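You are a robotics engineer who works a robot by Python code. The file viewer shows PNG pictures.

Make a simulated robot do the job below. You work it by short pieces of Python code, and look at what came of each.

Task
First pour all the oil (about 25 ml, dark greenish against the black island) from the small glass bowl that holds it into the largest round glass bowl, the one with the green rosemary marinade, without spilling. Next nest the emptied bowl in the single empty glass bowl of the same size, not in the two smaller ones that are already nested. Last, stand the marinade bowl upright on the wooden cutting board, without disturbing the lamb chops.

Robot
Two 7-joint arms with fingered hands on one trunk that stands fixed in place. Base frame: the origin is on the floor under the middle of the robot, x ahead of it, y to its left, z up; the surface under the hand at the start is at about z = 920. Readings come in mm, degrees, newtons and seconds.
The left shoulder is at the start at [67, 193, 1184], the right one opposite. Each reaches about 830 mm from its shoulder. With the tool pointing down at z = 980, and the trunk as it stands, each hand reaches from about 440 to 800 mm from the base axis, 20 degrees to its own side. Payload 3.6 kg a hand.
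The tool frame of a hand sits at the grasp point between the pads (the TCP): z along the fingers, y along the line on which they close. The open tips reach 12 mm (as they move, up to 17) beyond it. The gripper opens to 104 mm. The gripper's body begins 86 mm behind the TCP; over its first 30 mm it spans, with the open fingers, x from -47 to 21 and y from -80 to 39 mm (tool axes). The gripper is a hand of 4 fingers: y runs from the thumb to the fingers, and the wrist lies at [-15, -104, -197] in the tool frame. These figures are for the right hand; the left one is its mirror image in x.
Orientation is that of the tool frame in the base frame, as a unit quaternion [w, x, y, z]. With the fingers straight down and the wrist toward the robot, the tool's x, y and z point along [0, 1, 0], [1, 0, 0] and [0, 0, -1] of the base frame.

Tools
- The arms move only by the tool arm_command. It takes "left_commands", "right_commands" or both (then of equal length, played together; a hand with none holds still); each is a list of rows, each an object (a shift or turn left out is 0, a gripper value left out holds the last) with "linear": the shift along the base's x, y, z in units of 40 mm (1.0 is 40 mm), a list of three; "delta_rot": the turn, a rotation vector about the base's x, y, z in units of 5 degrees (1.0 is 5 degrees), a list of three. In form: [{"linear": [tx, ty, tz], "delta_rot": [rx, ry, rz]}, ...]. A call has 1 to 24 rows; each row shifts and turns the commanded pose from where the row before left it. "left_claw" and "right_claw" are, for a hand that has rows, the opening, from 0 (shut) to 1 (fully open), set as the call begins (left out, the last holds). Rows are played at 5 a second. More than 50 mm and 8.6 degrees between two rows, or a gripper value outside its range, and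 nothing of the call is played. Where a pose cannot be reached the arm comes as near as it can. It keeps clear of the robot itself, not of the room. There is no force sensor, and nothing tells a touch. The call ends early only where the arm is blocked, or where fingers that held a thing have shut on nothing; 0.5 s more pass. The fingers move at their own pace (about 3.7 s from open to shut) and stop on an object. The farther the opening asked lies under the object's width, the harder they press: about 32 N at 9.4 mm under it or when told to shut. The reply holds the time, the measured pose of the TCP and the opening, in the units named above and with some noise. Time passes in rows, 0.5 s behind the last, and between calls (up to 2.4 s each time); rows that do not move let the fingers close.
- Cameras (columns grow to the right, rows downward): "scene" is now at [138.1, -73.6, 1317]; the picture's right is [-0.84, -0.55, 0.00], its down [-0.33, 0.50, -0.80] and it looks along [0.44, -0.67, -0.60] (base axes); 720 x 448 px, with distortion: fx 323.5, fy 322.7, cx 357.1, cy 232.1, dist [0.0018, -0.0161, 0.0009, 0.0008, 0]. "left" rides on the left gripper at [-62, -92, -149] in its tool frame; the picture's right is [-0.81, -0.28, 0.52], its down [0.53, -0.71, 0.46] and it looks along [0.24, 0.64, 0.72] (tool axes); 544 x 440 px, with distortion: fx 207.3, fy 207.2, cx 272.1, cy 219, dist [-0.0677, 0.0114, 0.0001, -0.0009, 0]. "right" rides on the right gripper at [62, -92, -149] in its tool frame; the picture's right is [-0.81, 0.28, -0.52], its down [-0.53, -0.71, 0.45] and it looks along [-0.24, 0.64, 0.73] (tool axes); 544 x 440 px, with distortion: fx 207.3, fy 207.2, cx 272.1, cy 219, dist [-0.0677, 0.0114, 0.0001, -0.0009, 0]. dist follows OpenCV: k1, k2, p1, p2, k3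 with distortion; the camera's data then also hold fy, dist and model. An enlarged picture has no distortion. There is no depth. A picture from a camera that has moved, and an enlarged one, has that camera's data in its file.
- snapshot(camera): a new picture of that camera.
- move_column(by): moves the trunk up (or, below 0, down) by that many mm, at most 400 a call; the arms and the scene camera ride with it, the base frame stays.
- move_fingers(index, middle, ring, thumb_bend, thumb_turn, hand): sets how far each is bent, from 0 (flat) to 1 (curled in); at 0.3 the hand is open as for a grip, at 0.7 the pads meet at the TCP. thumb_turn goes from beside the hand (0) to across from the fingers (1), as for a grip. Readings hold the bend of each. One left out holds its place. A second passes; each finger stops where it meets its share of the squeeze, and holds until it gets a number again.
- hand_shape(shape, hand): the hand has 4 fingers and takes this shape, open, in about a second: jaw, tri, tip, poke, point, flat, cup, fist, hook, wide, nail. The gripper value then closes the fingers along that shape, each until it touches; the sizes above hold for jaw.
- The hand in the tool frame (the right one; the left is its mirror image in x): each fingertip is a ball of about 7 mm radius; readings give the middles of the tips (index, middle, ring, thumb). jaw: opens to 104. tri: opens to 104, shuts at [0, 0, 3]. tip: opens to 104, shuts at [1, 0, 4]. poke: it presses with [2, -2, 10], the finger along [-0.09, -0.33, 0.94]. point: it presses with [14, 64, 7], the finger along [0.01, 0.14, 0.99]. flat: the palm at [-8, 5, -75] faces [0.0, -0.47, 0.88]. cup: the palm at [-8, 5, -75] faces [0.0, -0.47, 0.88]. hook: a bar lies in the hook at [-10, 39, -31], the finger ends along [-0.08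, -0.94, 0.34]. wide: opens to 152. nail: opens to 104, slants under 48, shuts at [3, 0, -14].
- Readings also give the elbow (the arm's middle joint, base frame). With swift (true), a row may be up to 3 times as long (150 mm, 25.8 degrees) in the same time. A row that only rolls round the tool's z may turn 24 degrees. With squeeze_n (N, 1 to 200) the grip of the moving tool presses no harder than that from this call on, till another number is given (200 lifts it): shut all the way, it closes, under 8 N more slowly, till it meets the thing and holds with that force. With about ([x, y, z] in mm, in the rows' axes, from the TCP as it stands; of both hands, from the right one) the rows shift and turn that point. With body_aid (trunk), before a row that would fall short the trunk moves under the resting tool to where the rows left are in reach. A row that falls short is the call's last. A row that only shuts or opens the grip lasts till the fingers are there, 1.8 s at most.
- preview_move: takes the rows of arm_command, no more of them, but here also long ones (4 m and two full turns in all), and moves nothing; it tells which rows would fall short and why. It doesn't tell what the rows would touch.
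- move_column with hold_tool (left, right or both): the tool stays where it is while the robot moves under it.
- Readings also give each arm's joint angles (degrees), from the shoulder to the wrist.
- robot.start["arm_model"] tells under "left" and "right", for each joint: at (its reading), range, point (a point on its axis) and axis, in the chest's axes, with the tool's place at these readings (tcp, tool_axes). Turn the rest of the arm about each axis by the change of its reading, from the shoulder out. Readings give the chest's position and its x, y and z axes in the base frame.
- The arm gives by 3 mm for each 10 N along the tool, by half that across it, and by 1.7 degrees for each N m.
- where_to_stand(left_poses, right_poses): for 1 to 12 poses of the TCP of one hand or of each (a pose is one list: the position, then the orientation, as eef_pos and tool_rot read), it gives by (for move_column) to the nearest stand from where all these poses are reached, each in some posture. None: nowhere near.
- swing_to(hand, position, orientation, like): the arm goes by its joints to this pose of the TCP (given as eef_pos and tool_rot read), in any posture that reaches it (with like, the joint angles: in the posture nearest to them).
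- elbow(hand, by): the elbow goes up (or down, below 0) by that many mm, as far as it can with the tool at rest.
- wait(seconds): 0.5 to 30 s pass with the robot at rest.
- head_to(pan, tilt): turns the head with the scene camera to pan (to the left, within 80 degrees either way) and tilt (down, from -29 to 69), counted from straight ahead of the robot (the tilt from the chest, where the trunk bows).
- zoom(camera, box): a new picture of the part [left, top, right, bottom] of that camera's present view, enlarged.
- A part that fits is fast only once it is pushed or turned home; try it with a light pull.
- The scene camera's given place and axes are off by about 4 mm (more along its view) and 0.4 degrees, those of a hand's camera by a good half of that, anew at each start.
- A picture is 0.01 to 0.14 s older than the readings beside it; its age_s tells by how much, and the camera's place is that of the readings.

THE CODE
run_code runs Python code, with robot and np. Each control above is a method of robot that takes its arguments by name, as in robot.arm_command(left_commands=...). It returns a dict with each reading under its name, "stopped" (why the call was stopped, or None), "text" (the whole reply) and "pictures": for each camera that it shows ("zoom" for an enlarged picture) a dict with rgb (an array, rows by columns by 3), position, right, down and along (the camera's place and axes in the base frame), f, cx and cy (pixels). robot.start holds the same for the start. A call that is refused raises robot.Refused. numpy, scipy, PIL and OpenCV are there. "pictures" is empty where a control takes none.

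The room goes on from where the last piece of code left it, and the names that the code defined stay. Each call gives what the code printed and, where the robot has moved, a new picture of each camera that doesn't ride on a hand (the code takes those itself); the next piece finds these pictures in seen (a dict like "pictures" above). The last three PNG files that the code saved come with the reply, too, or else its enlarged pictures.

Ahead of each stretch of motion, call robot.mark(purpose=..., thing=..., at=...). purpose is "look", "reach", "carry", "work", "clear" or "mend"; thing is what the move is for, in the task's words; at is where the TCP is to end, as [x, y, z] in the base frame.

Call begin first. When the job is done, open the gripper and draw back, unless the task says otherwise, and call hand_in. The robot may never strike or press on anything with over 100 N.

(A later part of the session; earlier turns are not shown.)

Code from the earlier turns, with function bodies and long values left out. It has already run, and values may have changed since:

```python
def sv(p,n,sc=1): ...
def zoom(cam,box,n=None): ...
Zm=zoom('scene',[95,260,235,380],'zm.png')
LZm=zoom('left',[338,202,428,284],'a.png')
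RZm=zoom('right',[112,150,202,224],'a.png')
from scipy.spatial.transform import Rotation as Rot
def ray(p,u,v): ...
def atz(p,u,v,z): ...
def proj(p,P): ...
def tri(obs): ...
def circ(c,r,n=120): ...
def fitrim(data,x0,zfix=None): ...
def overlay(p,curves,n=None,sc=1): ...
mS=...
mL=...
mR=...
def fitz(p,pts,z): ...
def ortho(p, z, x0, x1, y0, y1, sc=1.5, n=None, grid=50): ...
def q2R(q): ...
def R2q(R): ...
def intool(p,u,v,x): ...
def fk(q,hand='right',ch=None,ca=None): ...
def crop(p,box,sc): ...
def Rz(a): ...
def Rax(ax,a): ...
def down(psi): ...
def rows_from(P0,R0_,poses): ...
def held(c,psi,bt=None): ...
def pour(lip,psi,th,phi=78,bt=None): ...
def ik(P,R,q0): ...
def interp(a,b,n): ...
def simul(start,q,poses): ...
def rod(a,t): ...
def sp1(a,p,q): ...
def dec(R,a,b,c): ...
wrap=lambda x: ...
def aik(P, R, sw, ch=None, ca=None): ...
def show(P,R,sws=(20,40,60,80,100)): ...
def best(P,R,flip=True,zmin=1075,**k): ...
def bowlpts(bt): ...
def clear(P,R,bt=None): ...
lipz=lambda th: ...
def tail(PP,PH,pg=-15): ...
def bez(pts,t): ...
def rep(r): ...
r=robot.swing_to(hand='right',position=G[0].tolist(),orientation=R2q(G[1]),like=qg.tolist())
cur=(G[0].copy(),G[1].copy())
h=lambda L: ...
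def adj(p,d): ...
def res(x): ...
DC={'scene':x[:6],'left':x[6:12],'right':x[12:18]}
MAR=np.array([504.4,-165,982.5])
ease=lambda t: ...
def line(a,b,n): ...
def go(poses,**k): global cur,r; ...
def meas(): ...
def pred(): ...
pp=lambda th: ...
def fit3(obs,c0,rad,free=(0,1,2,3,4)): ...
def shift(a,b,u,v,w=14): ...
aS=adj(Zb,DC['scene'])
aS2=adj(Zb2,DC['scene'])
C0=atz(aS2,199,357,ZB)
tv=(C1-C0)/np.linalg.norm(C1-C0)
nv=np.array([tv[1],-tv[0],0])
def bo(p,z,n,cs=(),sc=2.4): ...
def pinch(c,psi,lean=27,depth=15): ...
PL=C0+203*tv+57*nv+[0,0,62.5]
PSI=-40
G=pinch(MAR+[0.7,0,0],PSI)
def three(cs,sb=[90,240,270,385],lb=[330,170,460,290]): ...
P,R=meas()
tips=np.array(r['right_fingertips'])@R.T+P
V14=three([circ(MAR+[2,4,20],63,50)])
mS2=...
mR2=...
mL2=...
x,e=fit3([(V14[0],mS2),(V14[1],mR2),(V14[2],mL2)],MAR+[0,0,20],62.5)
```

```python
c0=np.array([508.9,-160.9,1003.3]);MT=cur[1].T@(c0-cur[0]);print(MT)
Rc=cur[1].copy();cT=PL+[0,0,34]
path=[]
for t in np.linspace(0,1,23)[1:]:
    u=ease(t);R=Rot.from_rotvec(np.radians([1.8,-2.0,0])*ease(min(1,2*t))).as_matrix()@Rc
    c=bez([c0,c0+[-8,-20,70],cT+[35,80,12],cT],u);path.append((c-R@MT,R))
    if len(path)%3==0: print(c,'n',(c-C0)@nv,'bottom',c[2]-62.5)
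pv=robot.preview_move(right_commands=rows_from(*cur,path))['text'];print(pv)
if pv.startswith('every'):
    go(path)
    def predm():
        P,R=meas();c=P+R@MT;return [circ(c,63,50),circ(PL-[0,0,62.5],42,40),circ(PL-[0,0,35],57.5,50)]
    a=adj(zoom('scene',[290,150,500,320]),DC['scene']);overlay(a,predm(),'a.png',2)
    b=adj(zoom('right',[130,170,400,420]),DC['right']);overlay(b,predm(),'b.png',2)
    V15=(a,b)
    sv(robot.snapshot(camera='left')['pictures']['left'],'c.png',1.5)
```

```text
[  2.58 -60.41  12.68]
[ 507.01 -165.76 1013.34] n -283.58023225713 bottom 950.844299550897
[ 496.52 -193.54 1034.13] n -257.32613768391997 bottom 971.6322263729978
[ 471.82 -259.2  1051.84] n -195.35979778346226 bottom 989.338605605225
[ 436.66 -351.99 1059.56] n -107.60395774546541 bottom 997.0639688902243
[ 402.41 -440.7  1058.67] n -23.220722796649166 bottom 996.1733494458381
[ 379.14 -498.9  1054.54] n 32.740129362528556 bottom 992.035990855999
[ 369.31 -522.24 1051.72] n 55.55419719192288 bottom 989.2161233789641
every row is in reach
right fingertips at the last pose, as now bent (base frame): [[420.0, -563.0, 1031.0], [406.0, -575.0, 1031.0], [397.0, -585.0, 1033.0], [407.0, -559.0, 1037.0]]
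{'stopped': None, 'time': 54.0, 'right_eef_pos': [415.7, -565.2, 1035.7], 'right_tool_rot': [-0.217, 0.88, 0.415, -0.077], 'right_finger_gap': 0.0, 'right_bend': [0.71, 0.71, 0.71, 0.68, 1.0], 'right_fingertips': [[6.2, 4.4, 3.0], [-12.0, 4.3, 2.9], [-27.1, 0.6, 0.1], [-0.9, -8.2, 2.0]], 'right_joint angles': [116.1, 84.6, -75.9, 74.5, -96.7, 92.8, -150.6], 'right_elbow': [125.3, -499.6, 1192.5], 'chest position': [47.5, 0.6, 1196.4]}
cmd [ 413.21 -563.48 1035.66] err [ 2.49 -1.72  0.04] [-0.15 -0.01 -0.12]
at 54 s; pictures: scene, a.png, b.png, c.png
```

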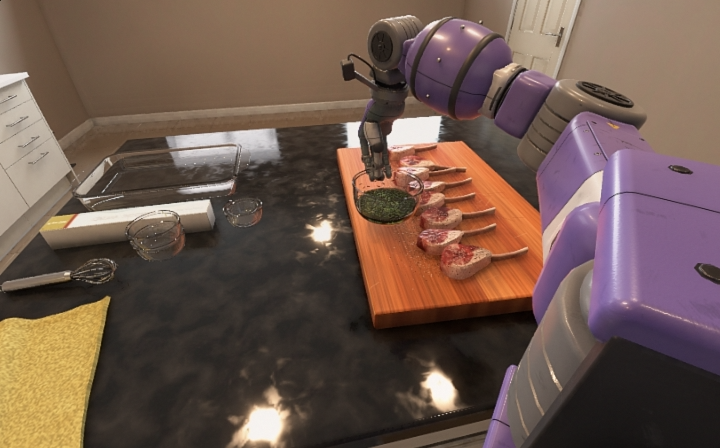

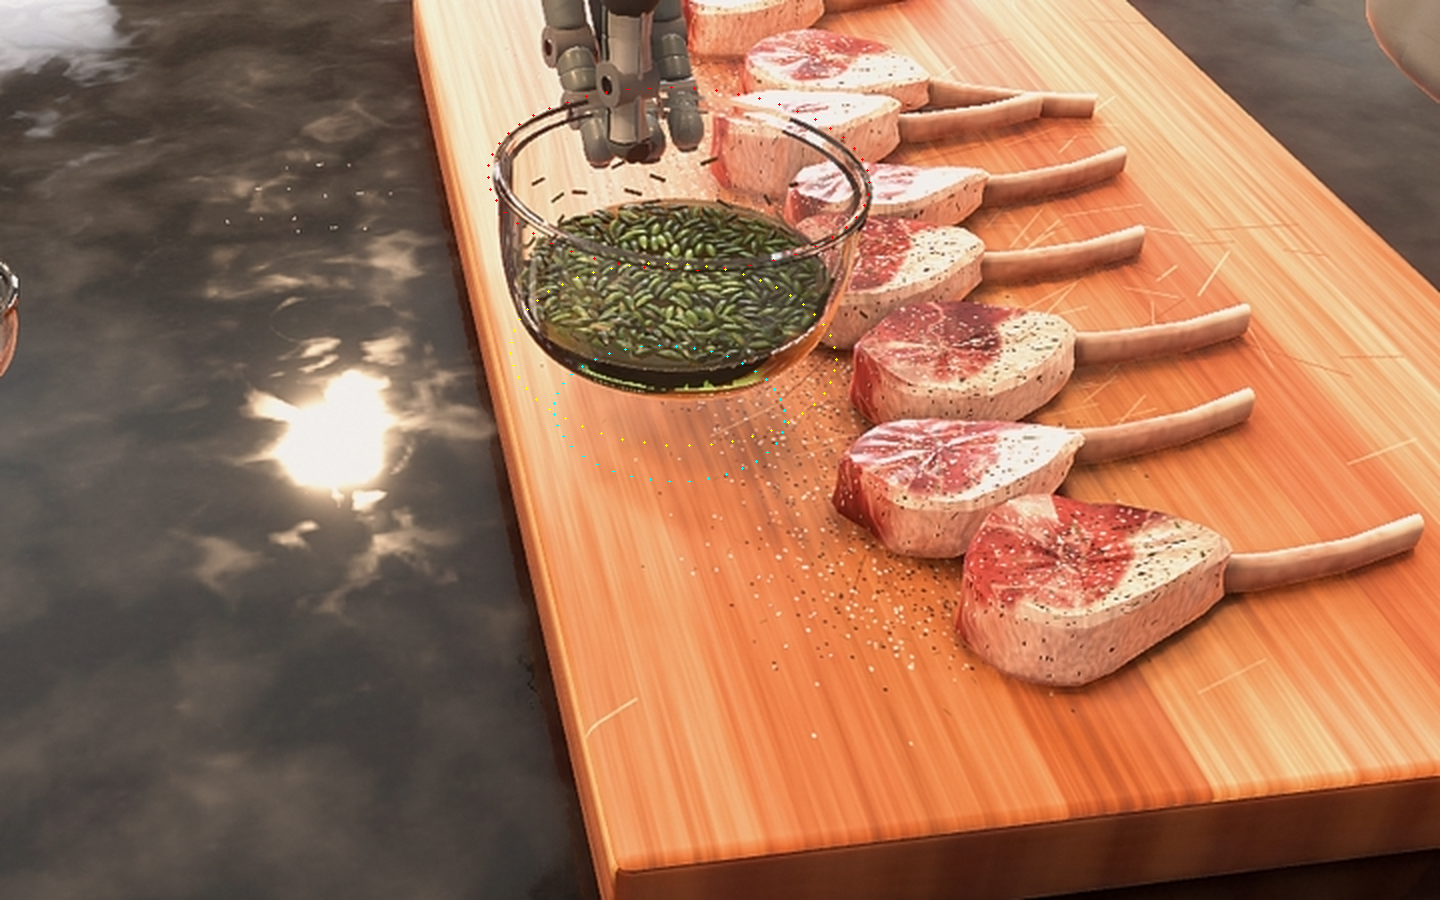

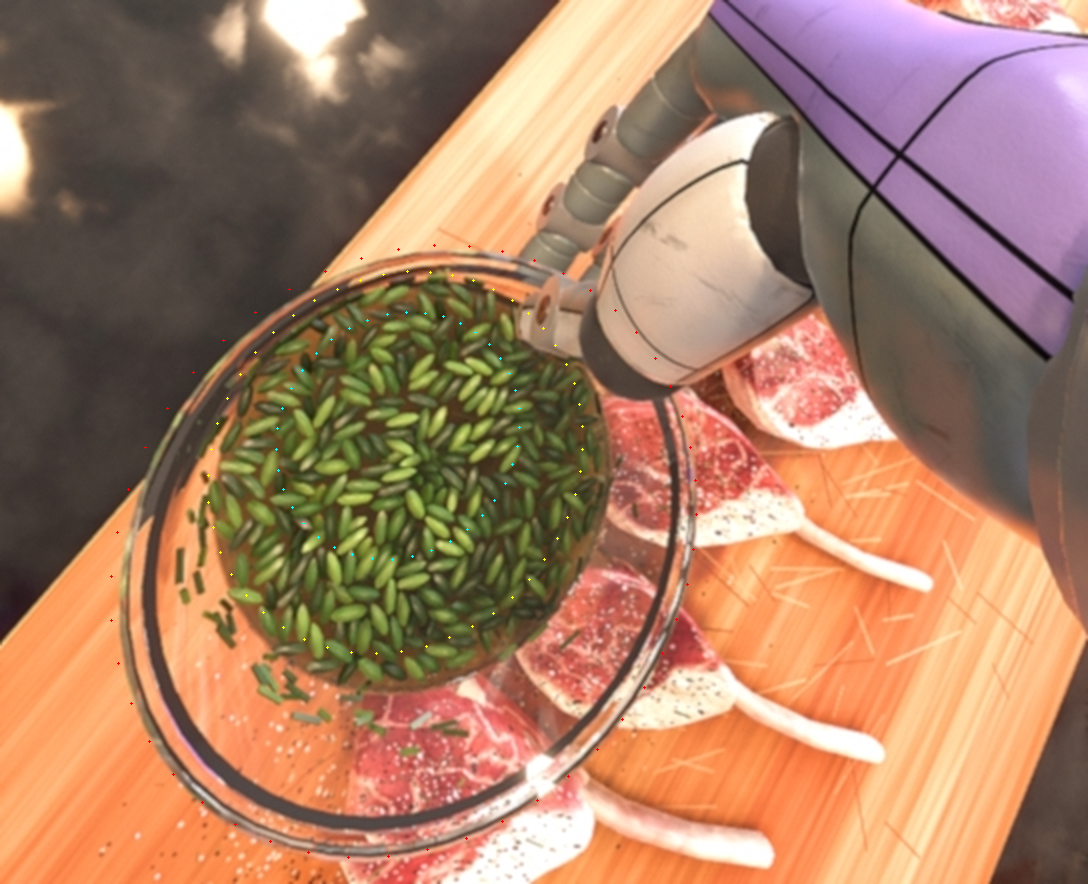

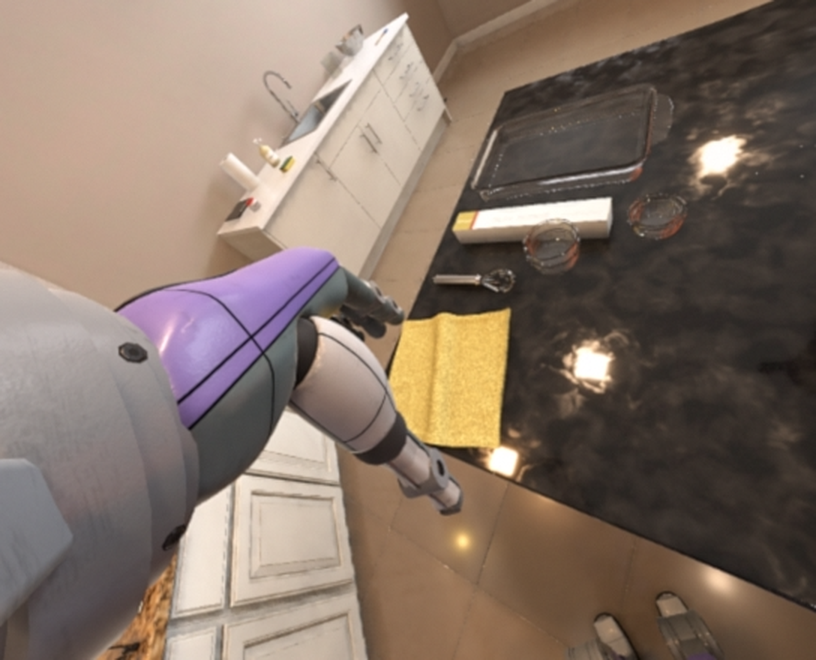

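```python
a,b=V15
for nm,p1,p2 in (('s1',(1229,252),(944,543)),('s2',(1200,293),(962,590)),('s3',(1348,463),(885,822)),('s4',(1416,440),(920,855)),('b3',(1247,307),(880,748)),('b4',(1141,230),(931,581))):
    print(nm,tri([(a,*h([p1])[0]),(b,*h([p2])[0])]))
mS3=h([(491,175),(500,145),(528,119),(565,102),(700,93),(780,111),(830,138),(862,167),(873,200),(860,233),(820,256),(760,268),(690,270),(620,262),(555,241),(510,211)])
mR3=h([(120,615),(130,525),(165,435),(225,352),(300,291),(380,258),(450,250),(510,256),(680,400),(696,480),(690,570),(660,665),(600,750),(520,817),(430,851),(350,858),(260,840),(190,795),(138,712)])
for ob in ([(a,mS3),(b,mR3)],[(b,mR3)],[(a,mS3)]):
    x,e=fit3(ob,cT,62.5);print(x,e,'t',(x[:3]-C0)@tv,'n',(x[:3]-C0)@nv)
for nm,p,uv in (('edge hand',b,(560,0)),('edge hand',b,(330,265)),('edge hand',b,(0,642)),('edge scene',a,(617,868)),('edge scene',a,(503,400)),('chop3',a,(850,397)),('chop2',a,(834,505)),('chop4',a,(820,345))):
    X=atz(p,*h([uv])[0],955);print(nm,(X-C0)@tv,(X-C0)@nv)
```

```text
s1 (array([ 237.69, -778.11,  929.48]), [8.6, 8.6])
s2 (array([ 233.43, -759.43,  934.18]), [8.2, 8.2])
s3 (array([ 151.59, -695.64,  923.54]), [14.2, 14.2])
s4 (array([ 134.  , -709.75,  929.88]), [10.6, 10.6])
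b3 (array([ 208.21, -683.91,  968.92]), [0.3, 0.3])
b4 (array([ 260.13, -722.95,  967.95]), [0.6, 0.6])
[ 369.94 -526.26 1050.56    1.89   -1.18] 0.6825851480672723 t 205.75855827223828 n 57.743039269444616
[ 370.66 -526.96 1052.03    2.29   -0.49] 0.24672766610047445 t 206.75736087540892 n 57.66310224019032
[ 366.74 -519.61 1053.98    2.98   -1.58] 0.4458243226812104 t 198.65186816673247 n 55.73678149622554
edge hand 368.0567927458883 -1.7792091235048157
edge hand 232.1275338985376 -1.2377567042333437
edge hand 91.51251509128836 -1.2925283760891344
edge scene 0.9311468154709748 0.31006868806220156
edge scene 218.1672710854614 -2.234208812227386
chop3 201.1677948730079 124.54801846627139
chop2 141.18099700702052 101.02096966701188
chop4 236.04591143179474 123.07779475307386
at 54 s; pictures: none, as the robot has not moved
```

```python
c1=np.array([370.2,-526.5,1051.3]);MT2=cur[1].T@(c1-cur[0])
Rn=Rot.from_rotvec(np.radians([-1.6,0.8,0])).as_matrix()@cur[1]
cT=C0+204*tv+56.5*nv+[0,0,62.5]
go(line(cur,(cT-Rn@MT2,Rn),10))
def two():
    a=adj(zoom('scene',[330,160,470,275]),DC['scene']);overlay(a,[circ(cT,63,50),circ(cT-[0,0,62.5],42,40)],'a.png',2)
    b=adj(zoom('right',[130,170,400,420]),DC['right']);overlay(b,[circ(cT,63,50)],'b.png',2);return a,b
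V16=two()
for u,v in ((150,357),(204,375),(90,283),(270,382),(222,126)): print(shift(V15[1],V16[1],u,v,7))
```

```text
{'stopped': None, 'time': 56.5, 'right_eef_pos': [412.5, -563.1, 1004.2], 'right_tool_rot': [-0.209, 0.882, 0.413, -0.09], 'right_finger_gap': 0.0, 'right_bend': [0.71, 0.71, 0.72, 0.68, 1.0], 'right_fingertips': [[5.4, 5.1, 3.1], [-10.0, 3.7, 2.8], [-26.4, -2.0, -0.8], [-1.2, -9.1, 2.0]], 'right_joint angles': [112.2, 85.6, -77.7, 77.3, -97.1, 88.1, -148.6], 'right_elbow': [121.1, -500.7, 1192.6], 'chest position': [47.3, 1.0, 1196.5]}
cmd [ 412.51 -561.53 1002.3 ] err [-0.01 -1.57  1.9 ] [-0.05  0.15 -0.02]
[-6.81 10.22]
[ 47.4  -17.01]
[-5.21  1.57]
[-3.66 78.61]
[-3.11 -1.67]
at 59 s; pictures: scene, a.png, b.png
```

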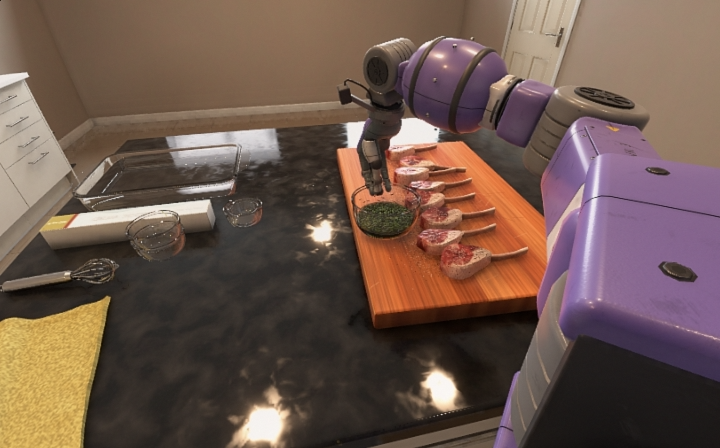

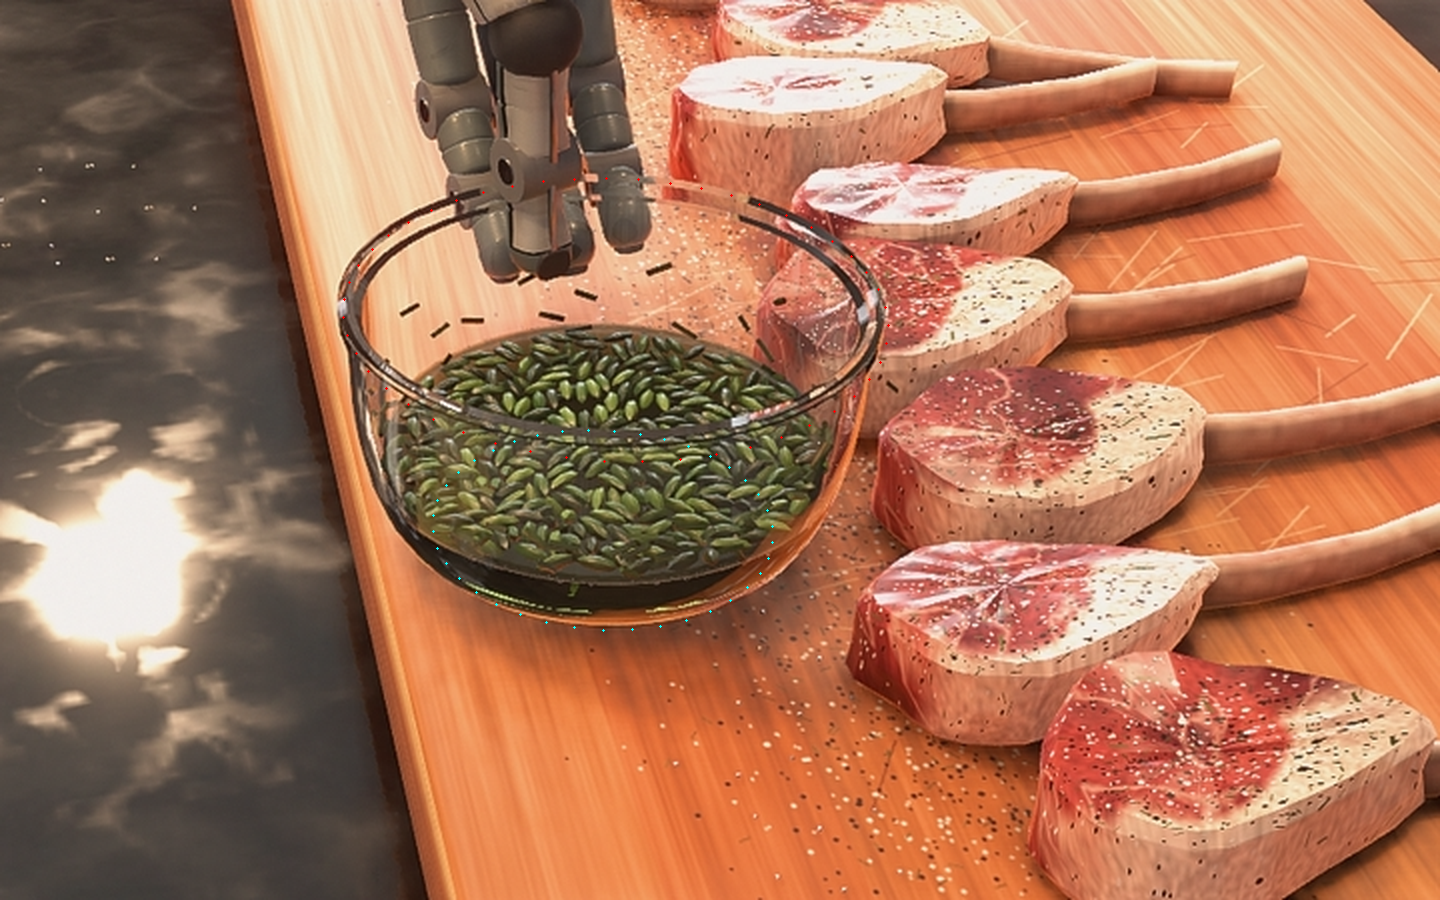

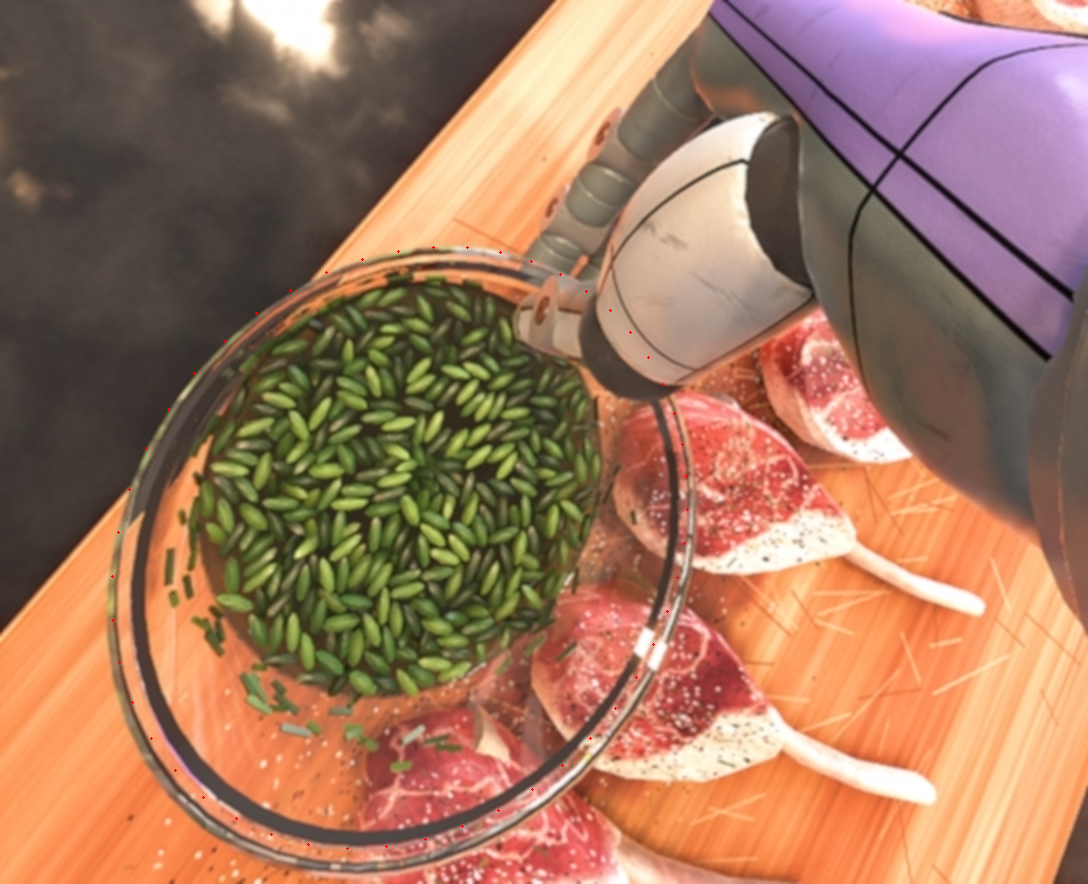

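```python
E=cur[0]+[-5,45,115]
robot.mark(purpose='clear',thing='marinade bowl',at=E.tolist())
go([cur]*5,right_claw=0.33)
if r['right_finger_gap']>20:
    P0=cur[0].copy();Re=Rax(np.cross([0,0,1],[np.cos(np.radians(PSI)),np.sin(np.radians(PSI)),0]),14)@down(PSI)
    rv=Rot.from_matrix(Re@cur[1].T).as_rotvec();R00=cur[1].copy()
    path=[(bez([P0,P0+[0,0,70],P0+[0,0,100],E],ease(t)),Rot.from_rotvec(rv*ease(t)**2).as_matrix()@R00) for t in np.linspace(0,1,13)[1:]]
    pv=robot.preview_move(right_commands=rows_from(*cur,path))['text'];print(pv)
V17=two()
```

```text
{'stopped': None, 'time': 61.4, 'right_eef_pos': [412.0, -562.5, 1004.2], 'right_tool_rot': [-0.209, 0.882, 0.413, -0.09], 'right_finger_gap': 34.8, 'right_bend': [0.57, 0.57, 0.57, 0.56, 1.0], 'right_fingertips': [[5.3, 24.6, 4.2], [-11.0, 23.3, 4.0], [-27.5, 24.9, -0.5], [0.0, -25.7, 2.1]], 'right_joint angles': [111.9, 85.8, -77.8, 77.6, -96.9, 87.8, -148.6], 'right_elbow': [117.3, -501.9, 1189.8], 'chest position': [47.4, 0.9, 1196.5]}
cmd [ 412.51 -561.53 1002.3 ] err [-0.51 -0.97  1.9 ] [-0.05  0.15 -0.02]
every row is in reach
right fingertips at the last pose, as now bent (base frame): [[429.0, -527.0, 1108.0], [418.0, -540.0, 1108.0], [408.0, -554.0, 1112.0], [388.0, -501.0, 1121.0]]
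at 61 s; pictures: scene, a.png, b.png
```

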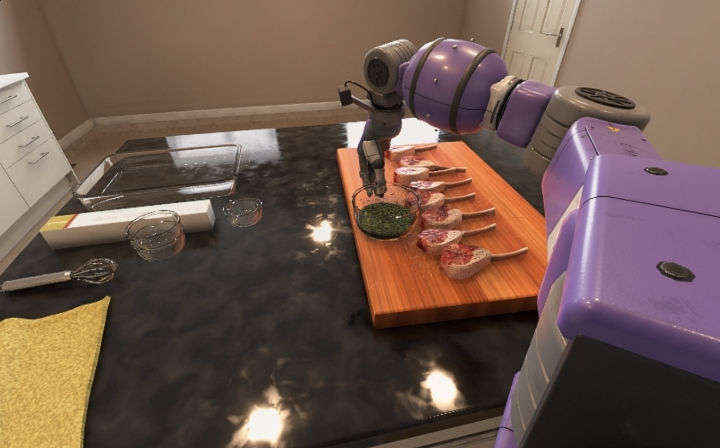

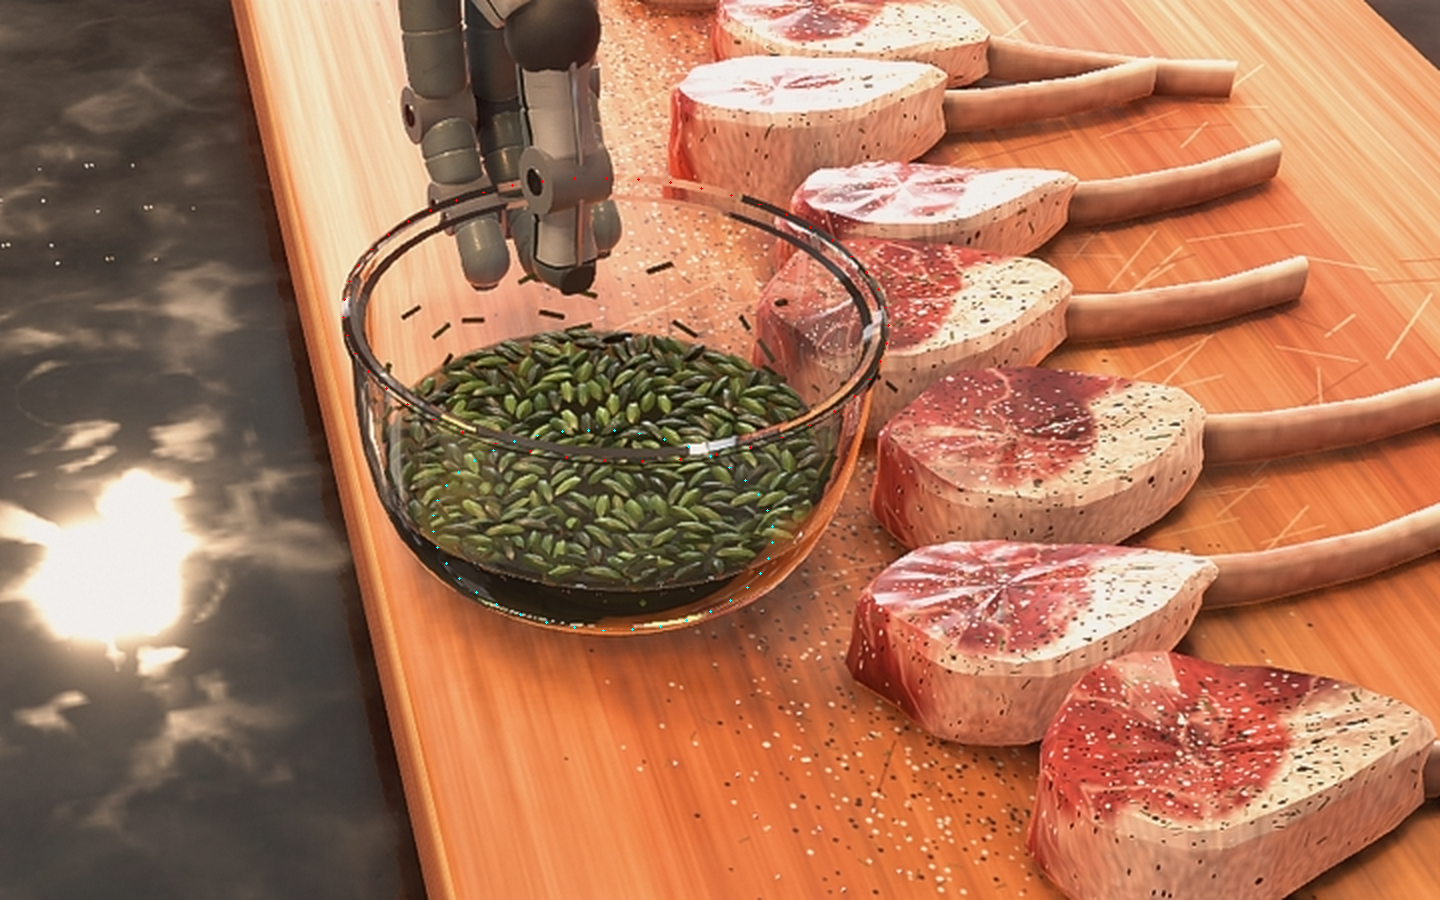

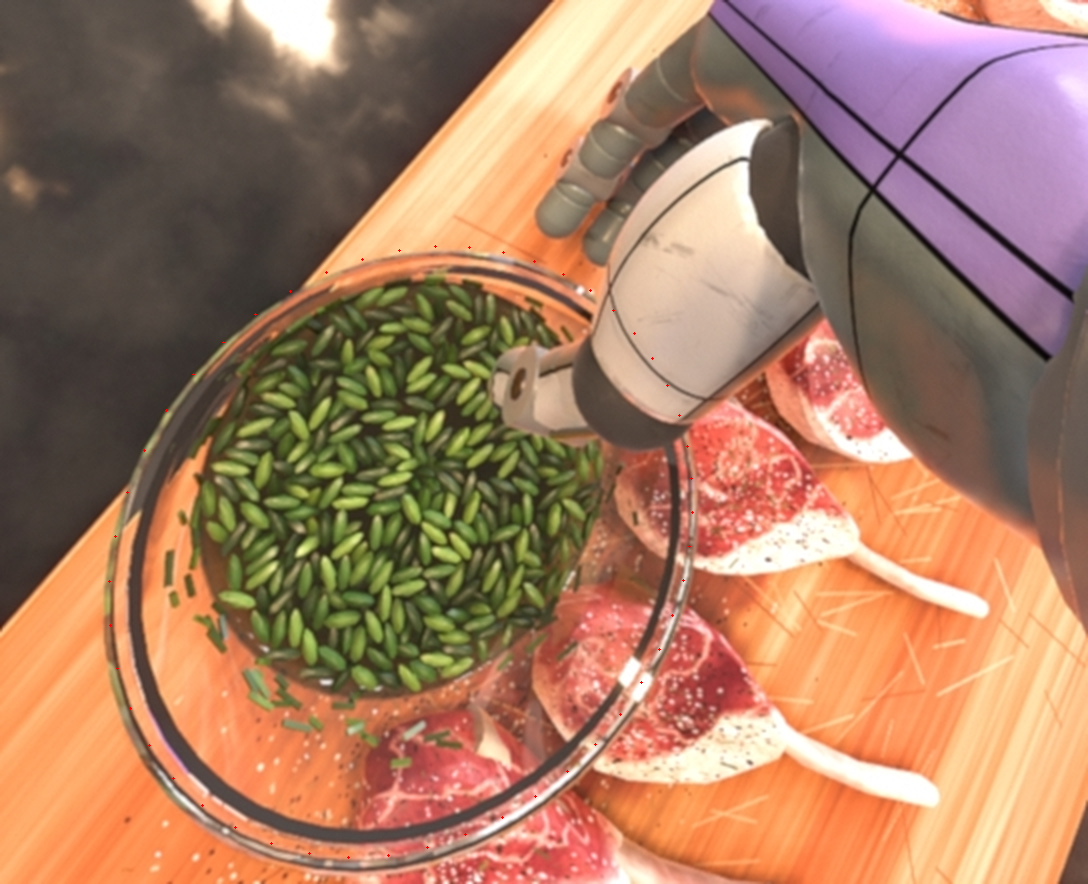

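```python
E=P0+[10,140,150]
robot.mark(purpose='clear',thing='marinade bowl',at=E.tolist())
rv=Rot.from_matrix(down(-30)@cur[1].T).as_rotvec()
path=[(bez([P0,P0+[0,0,90],P0+[0,10,140],E],ease(t)),Rot.from_rotvec(rv*ease(t)**2).as_matrix()@R00) for t in np.linspace(0,1,14)[1:]]
pv=robot.preview_move(right_commands=rows_from(*cur,path))['text'];print(pv)
if pv.startswith('every'):
    go(path,right_claw=1.0)
    F1=adj(zoom('scene',[320,130,560,340]),DC['scene'])
    # start positions of chop landmarks, drawn on the present picture
    marks=np.array([atz(aS,u,v,968) for u,v in ((479,167),(436,136),(428,104),(416,83),(353,33))]+[atz(aS2,341,115,957),atz(aS2,421,197,957),atz(aS2,353,48,957)])
    overlay(F1,[np.vstack([circ(m,2,12) for m in marks]),circ(cT,63,40)],'a.png',2)
    sv(zoom('scene',[0,170,330,400]),'b.png',2)
    sv(robot.snapshot(camera='right')['pictures']['right'],'c.png',2)
```

```text
every row is in reach
right fingertips at the last pose, as now bent (base frame): [[446.0, -429.0, 1149.0], [438.0, -444.0, 1149.0], [430.0, -459.0, 1153.0], [400.0, -409.0, 1150.0]]
{'stopped': None, 'time': 64.5, 'right_eef_pos': [422.9, -422.1, 1153.2], 'right_tool_rot': [0.0, 0.867, 0.499, -0.001], 'right_finger_gap': 103.0, 'right_bend': [0.33, 0.3, 0.3, 0.33, 0.97], 'right_fingertips': [[5.4, 54.4, 3.3], [-10.8, 59.0, 3.9], [-28.2, 59.2, -0.2], [0.1, -58.7, 1.7]], 'right_joint angles': [121.4, 87.1, -61.8, 117.8, -106.5, 99.4, -126.2], 'right_elbow': [108.1, -501.4, 1203.2], 'chest position': [47.4, 0.9, 1196.5]}
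cmd [ 422.51 -421.53 1152.3 ] err [ 0.39 -0.57  0.9 ] [-0.06  0.1  -0.16]
at 64 s; pictures: scene, a.png, b.png, c.png
```

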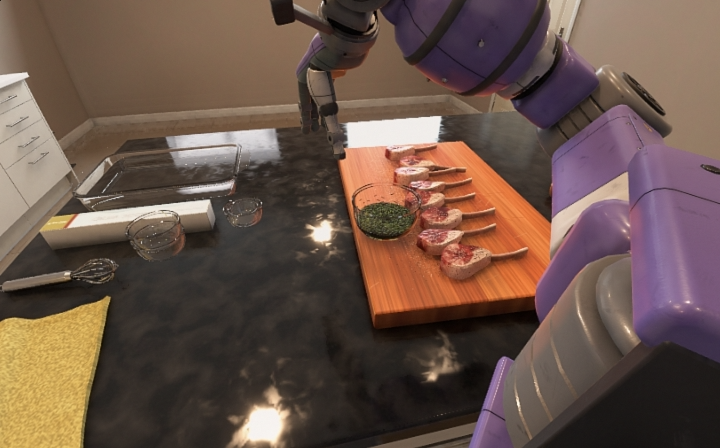

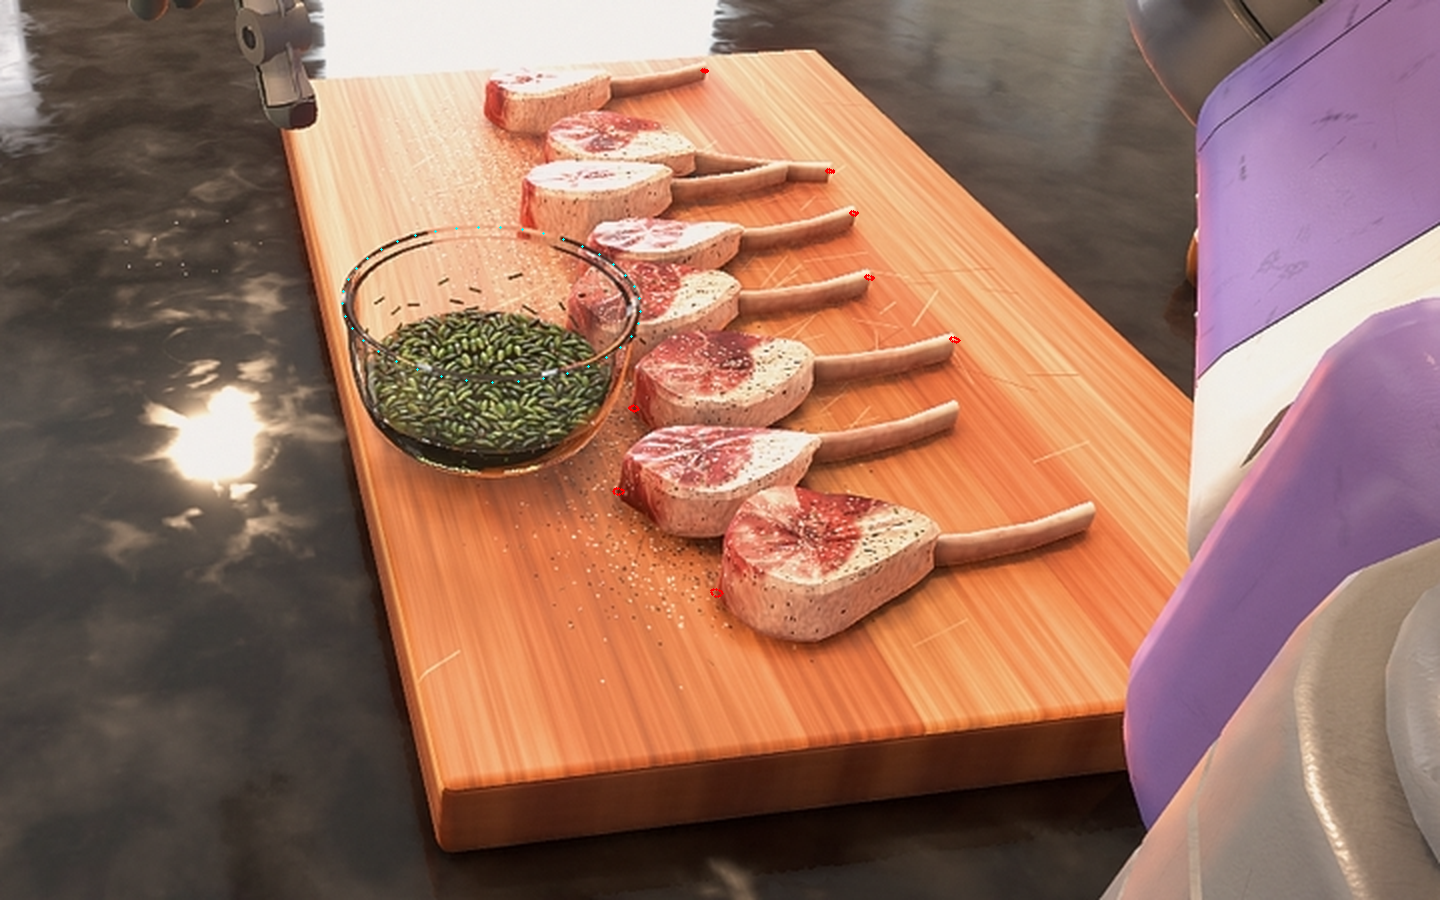

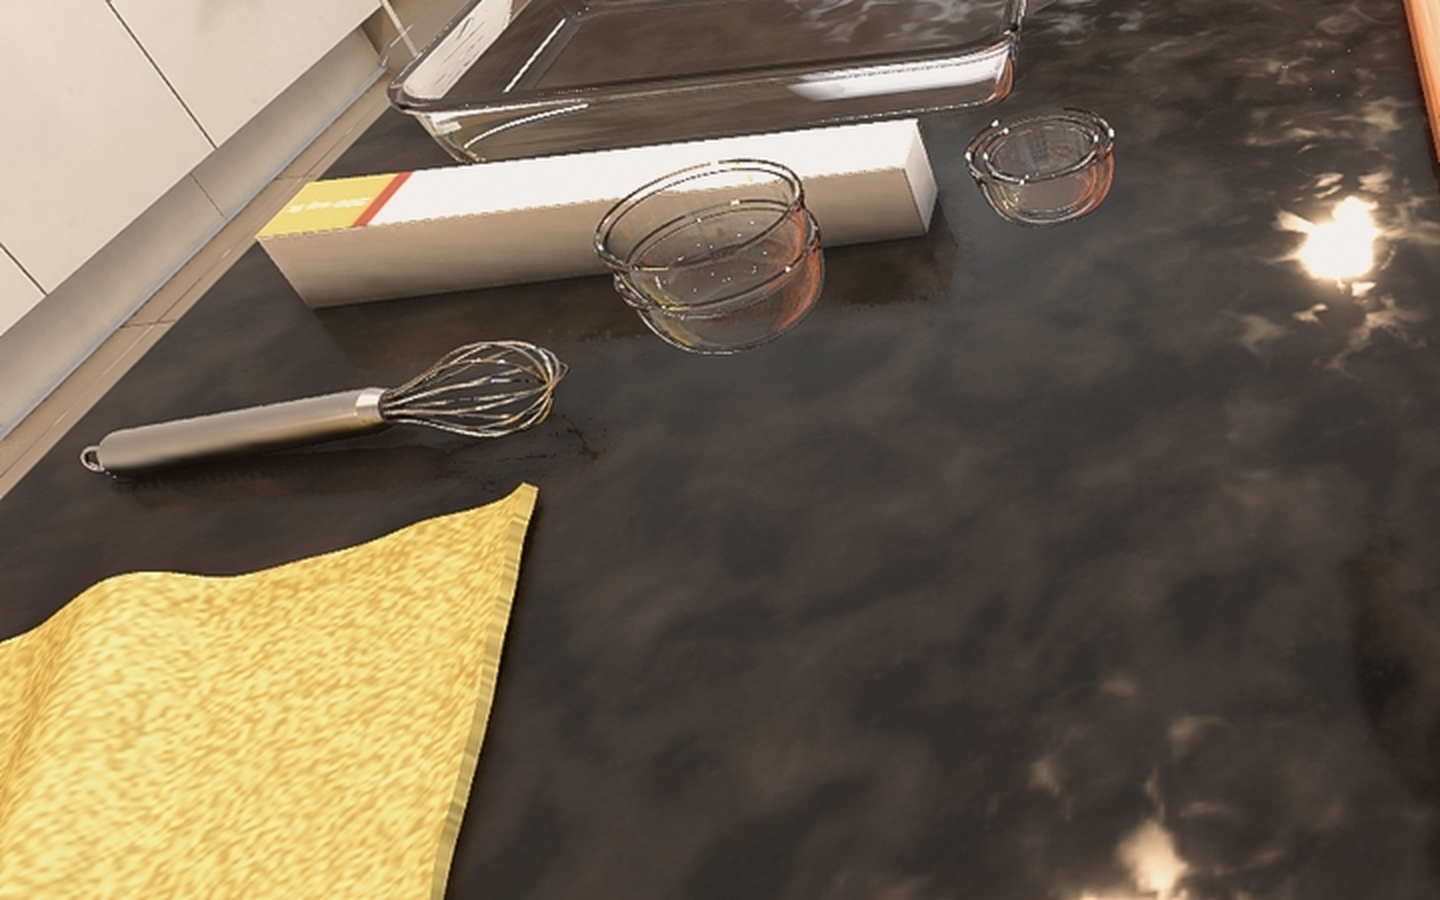

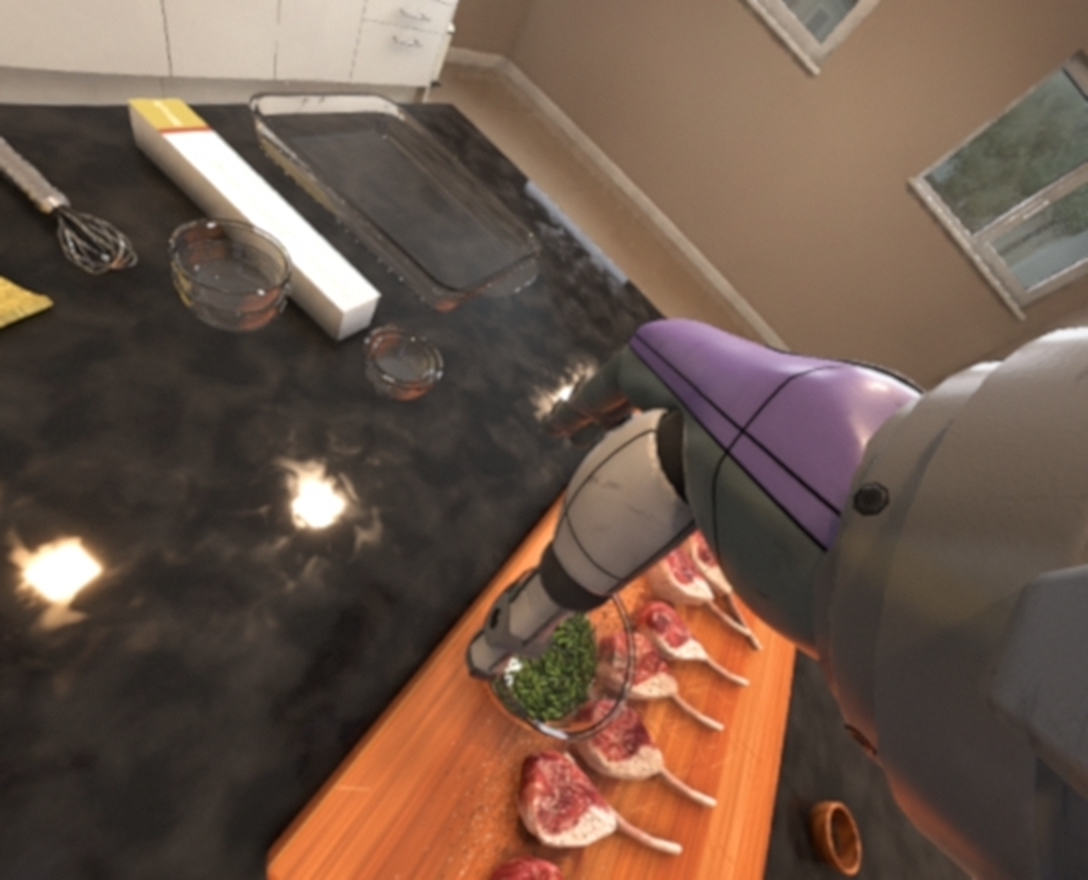

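Request:
hand_in()

```text
Handed in.
```

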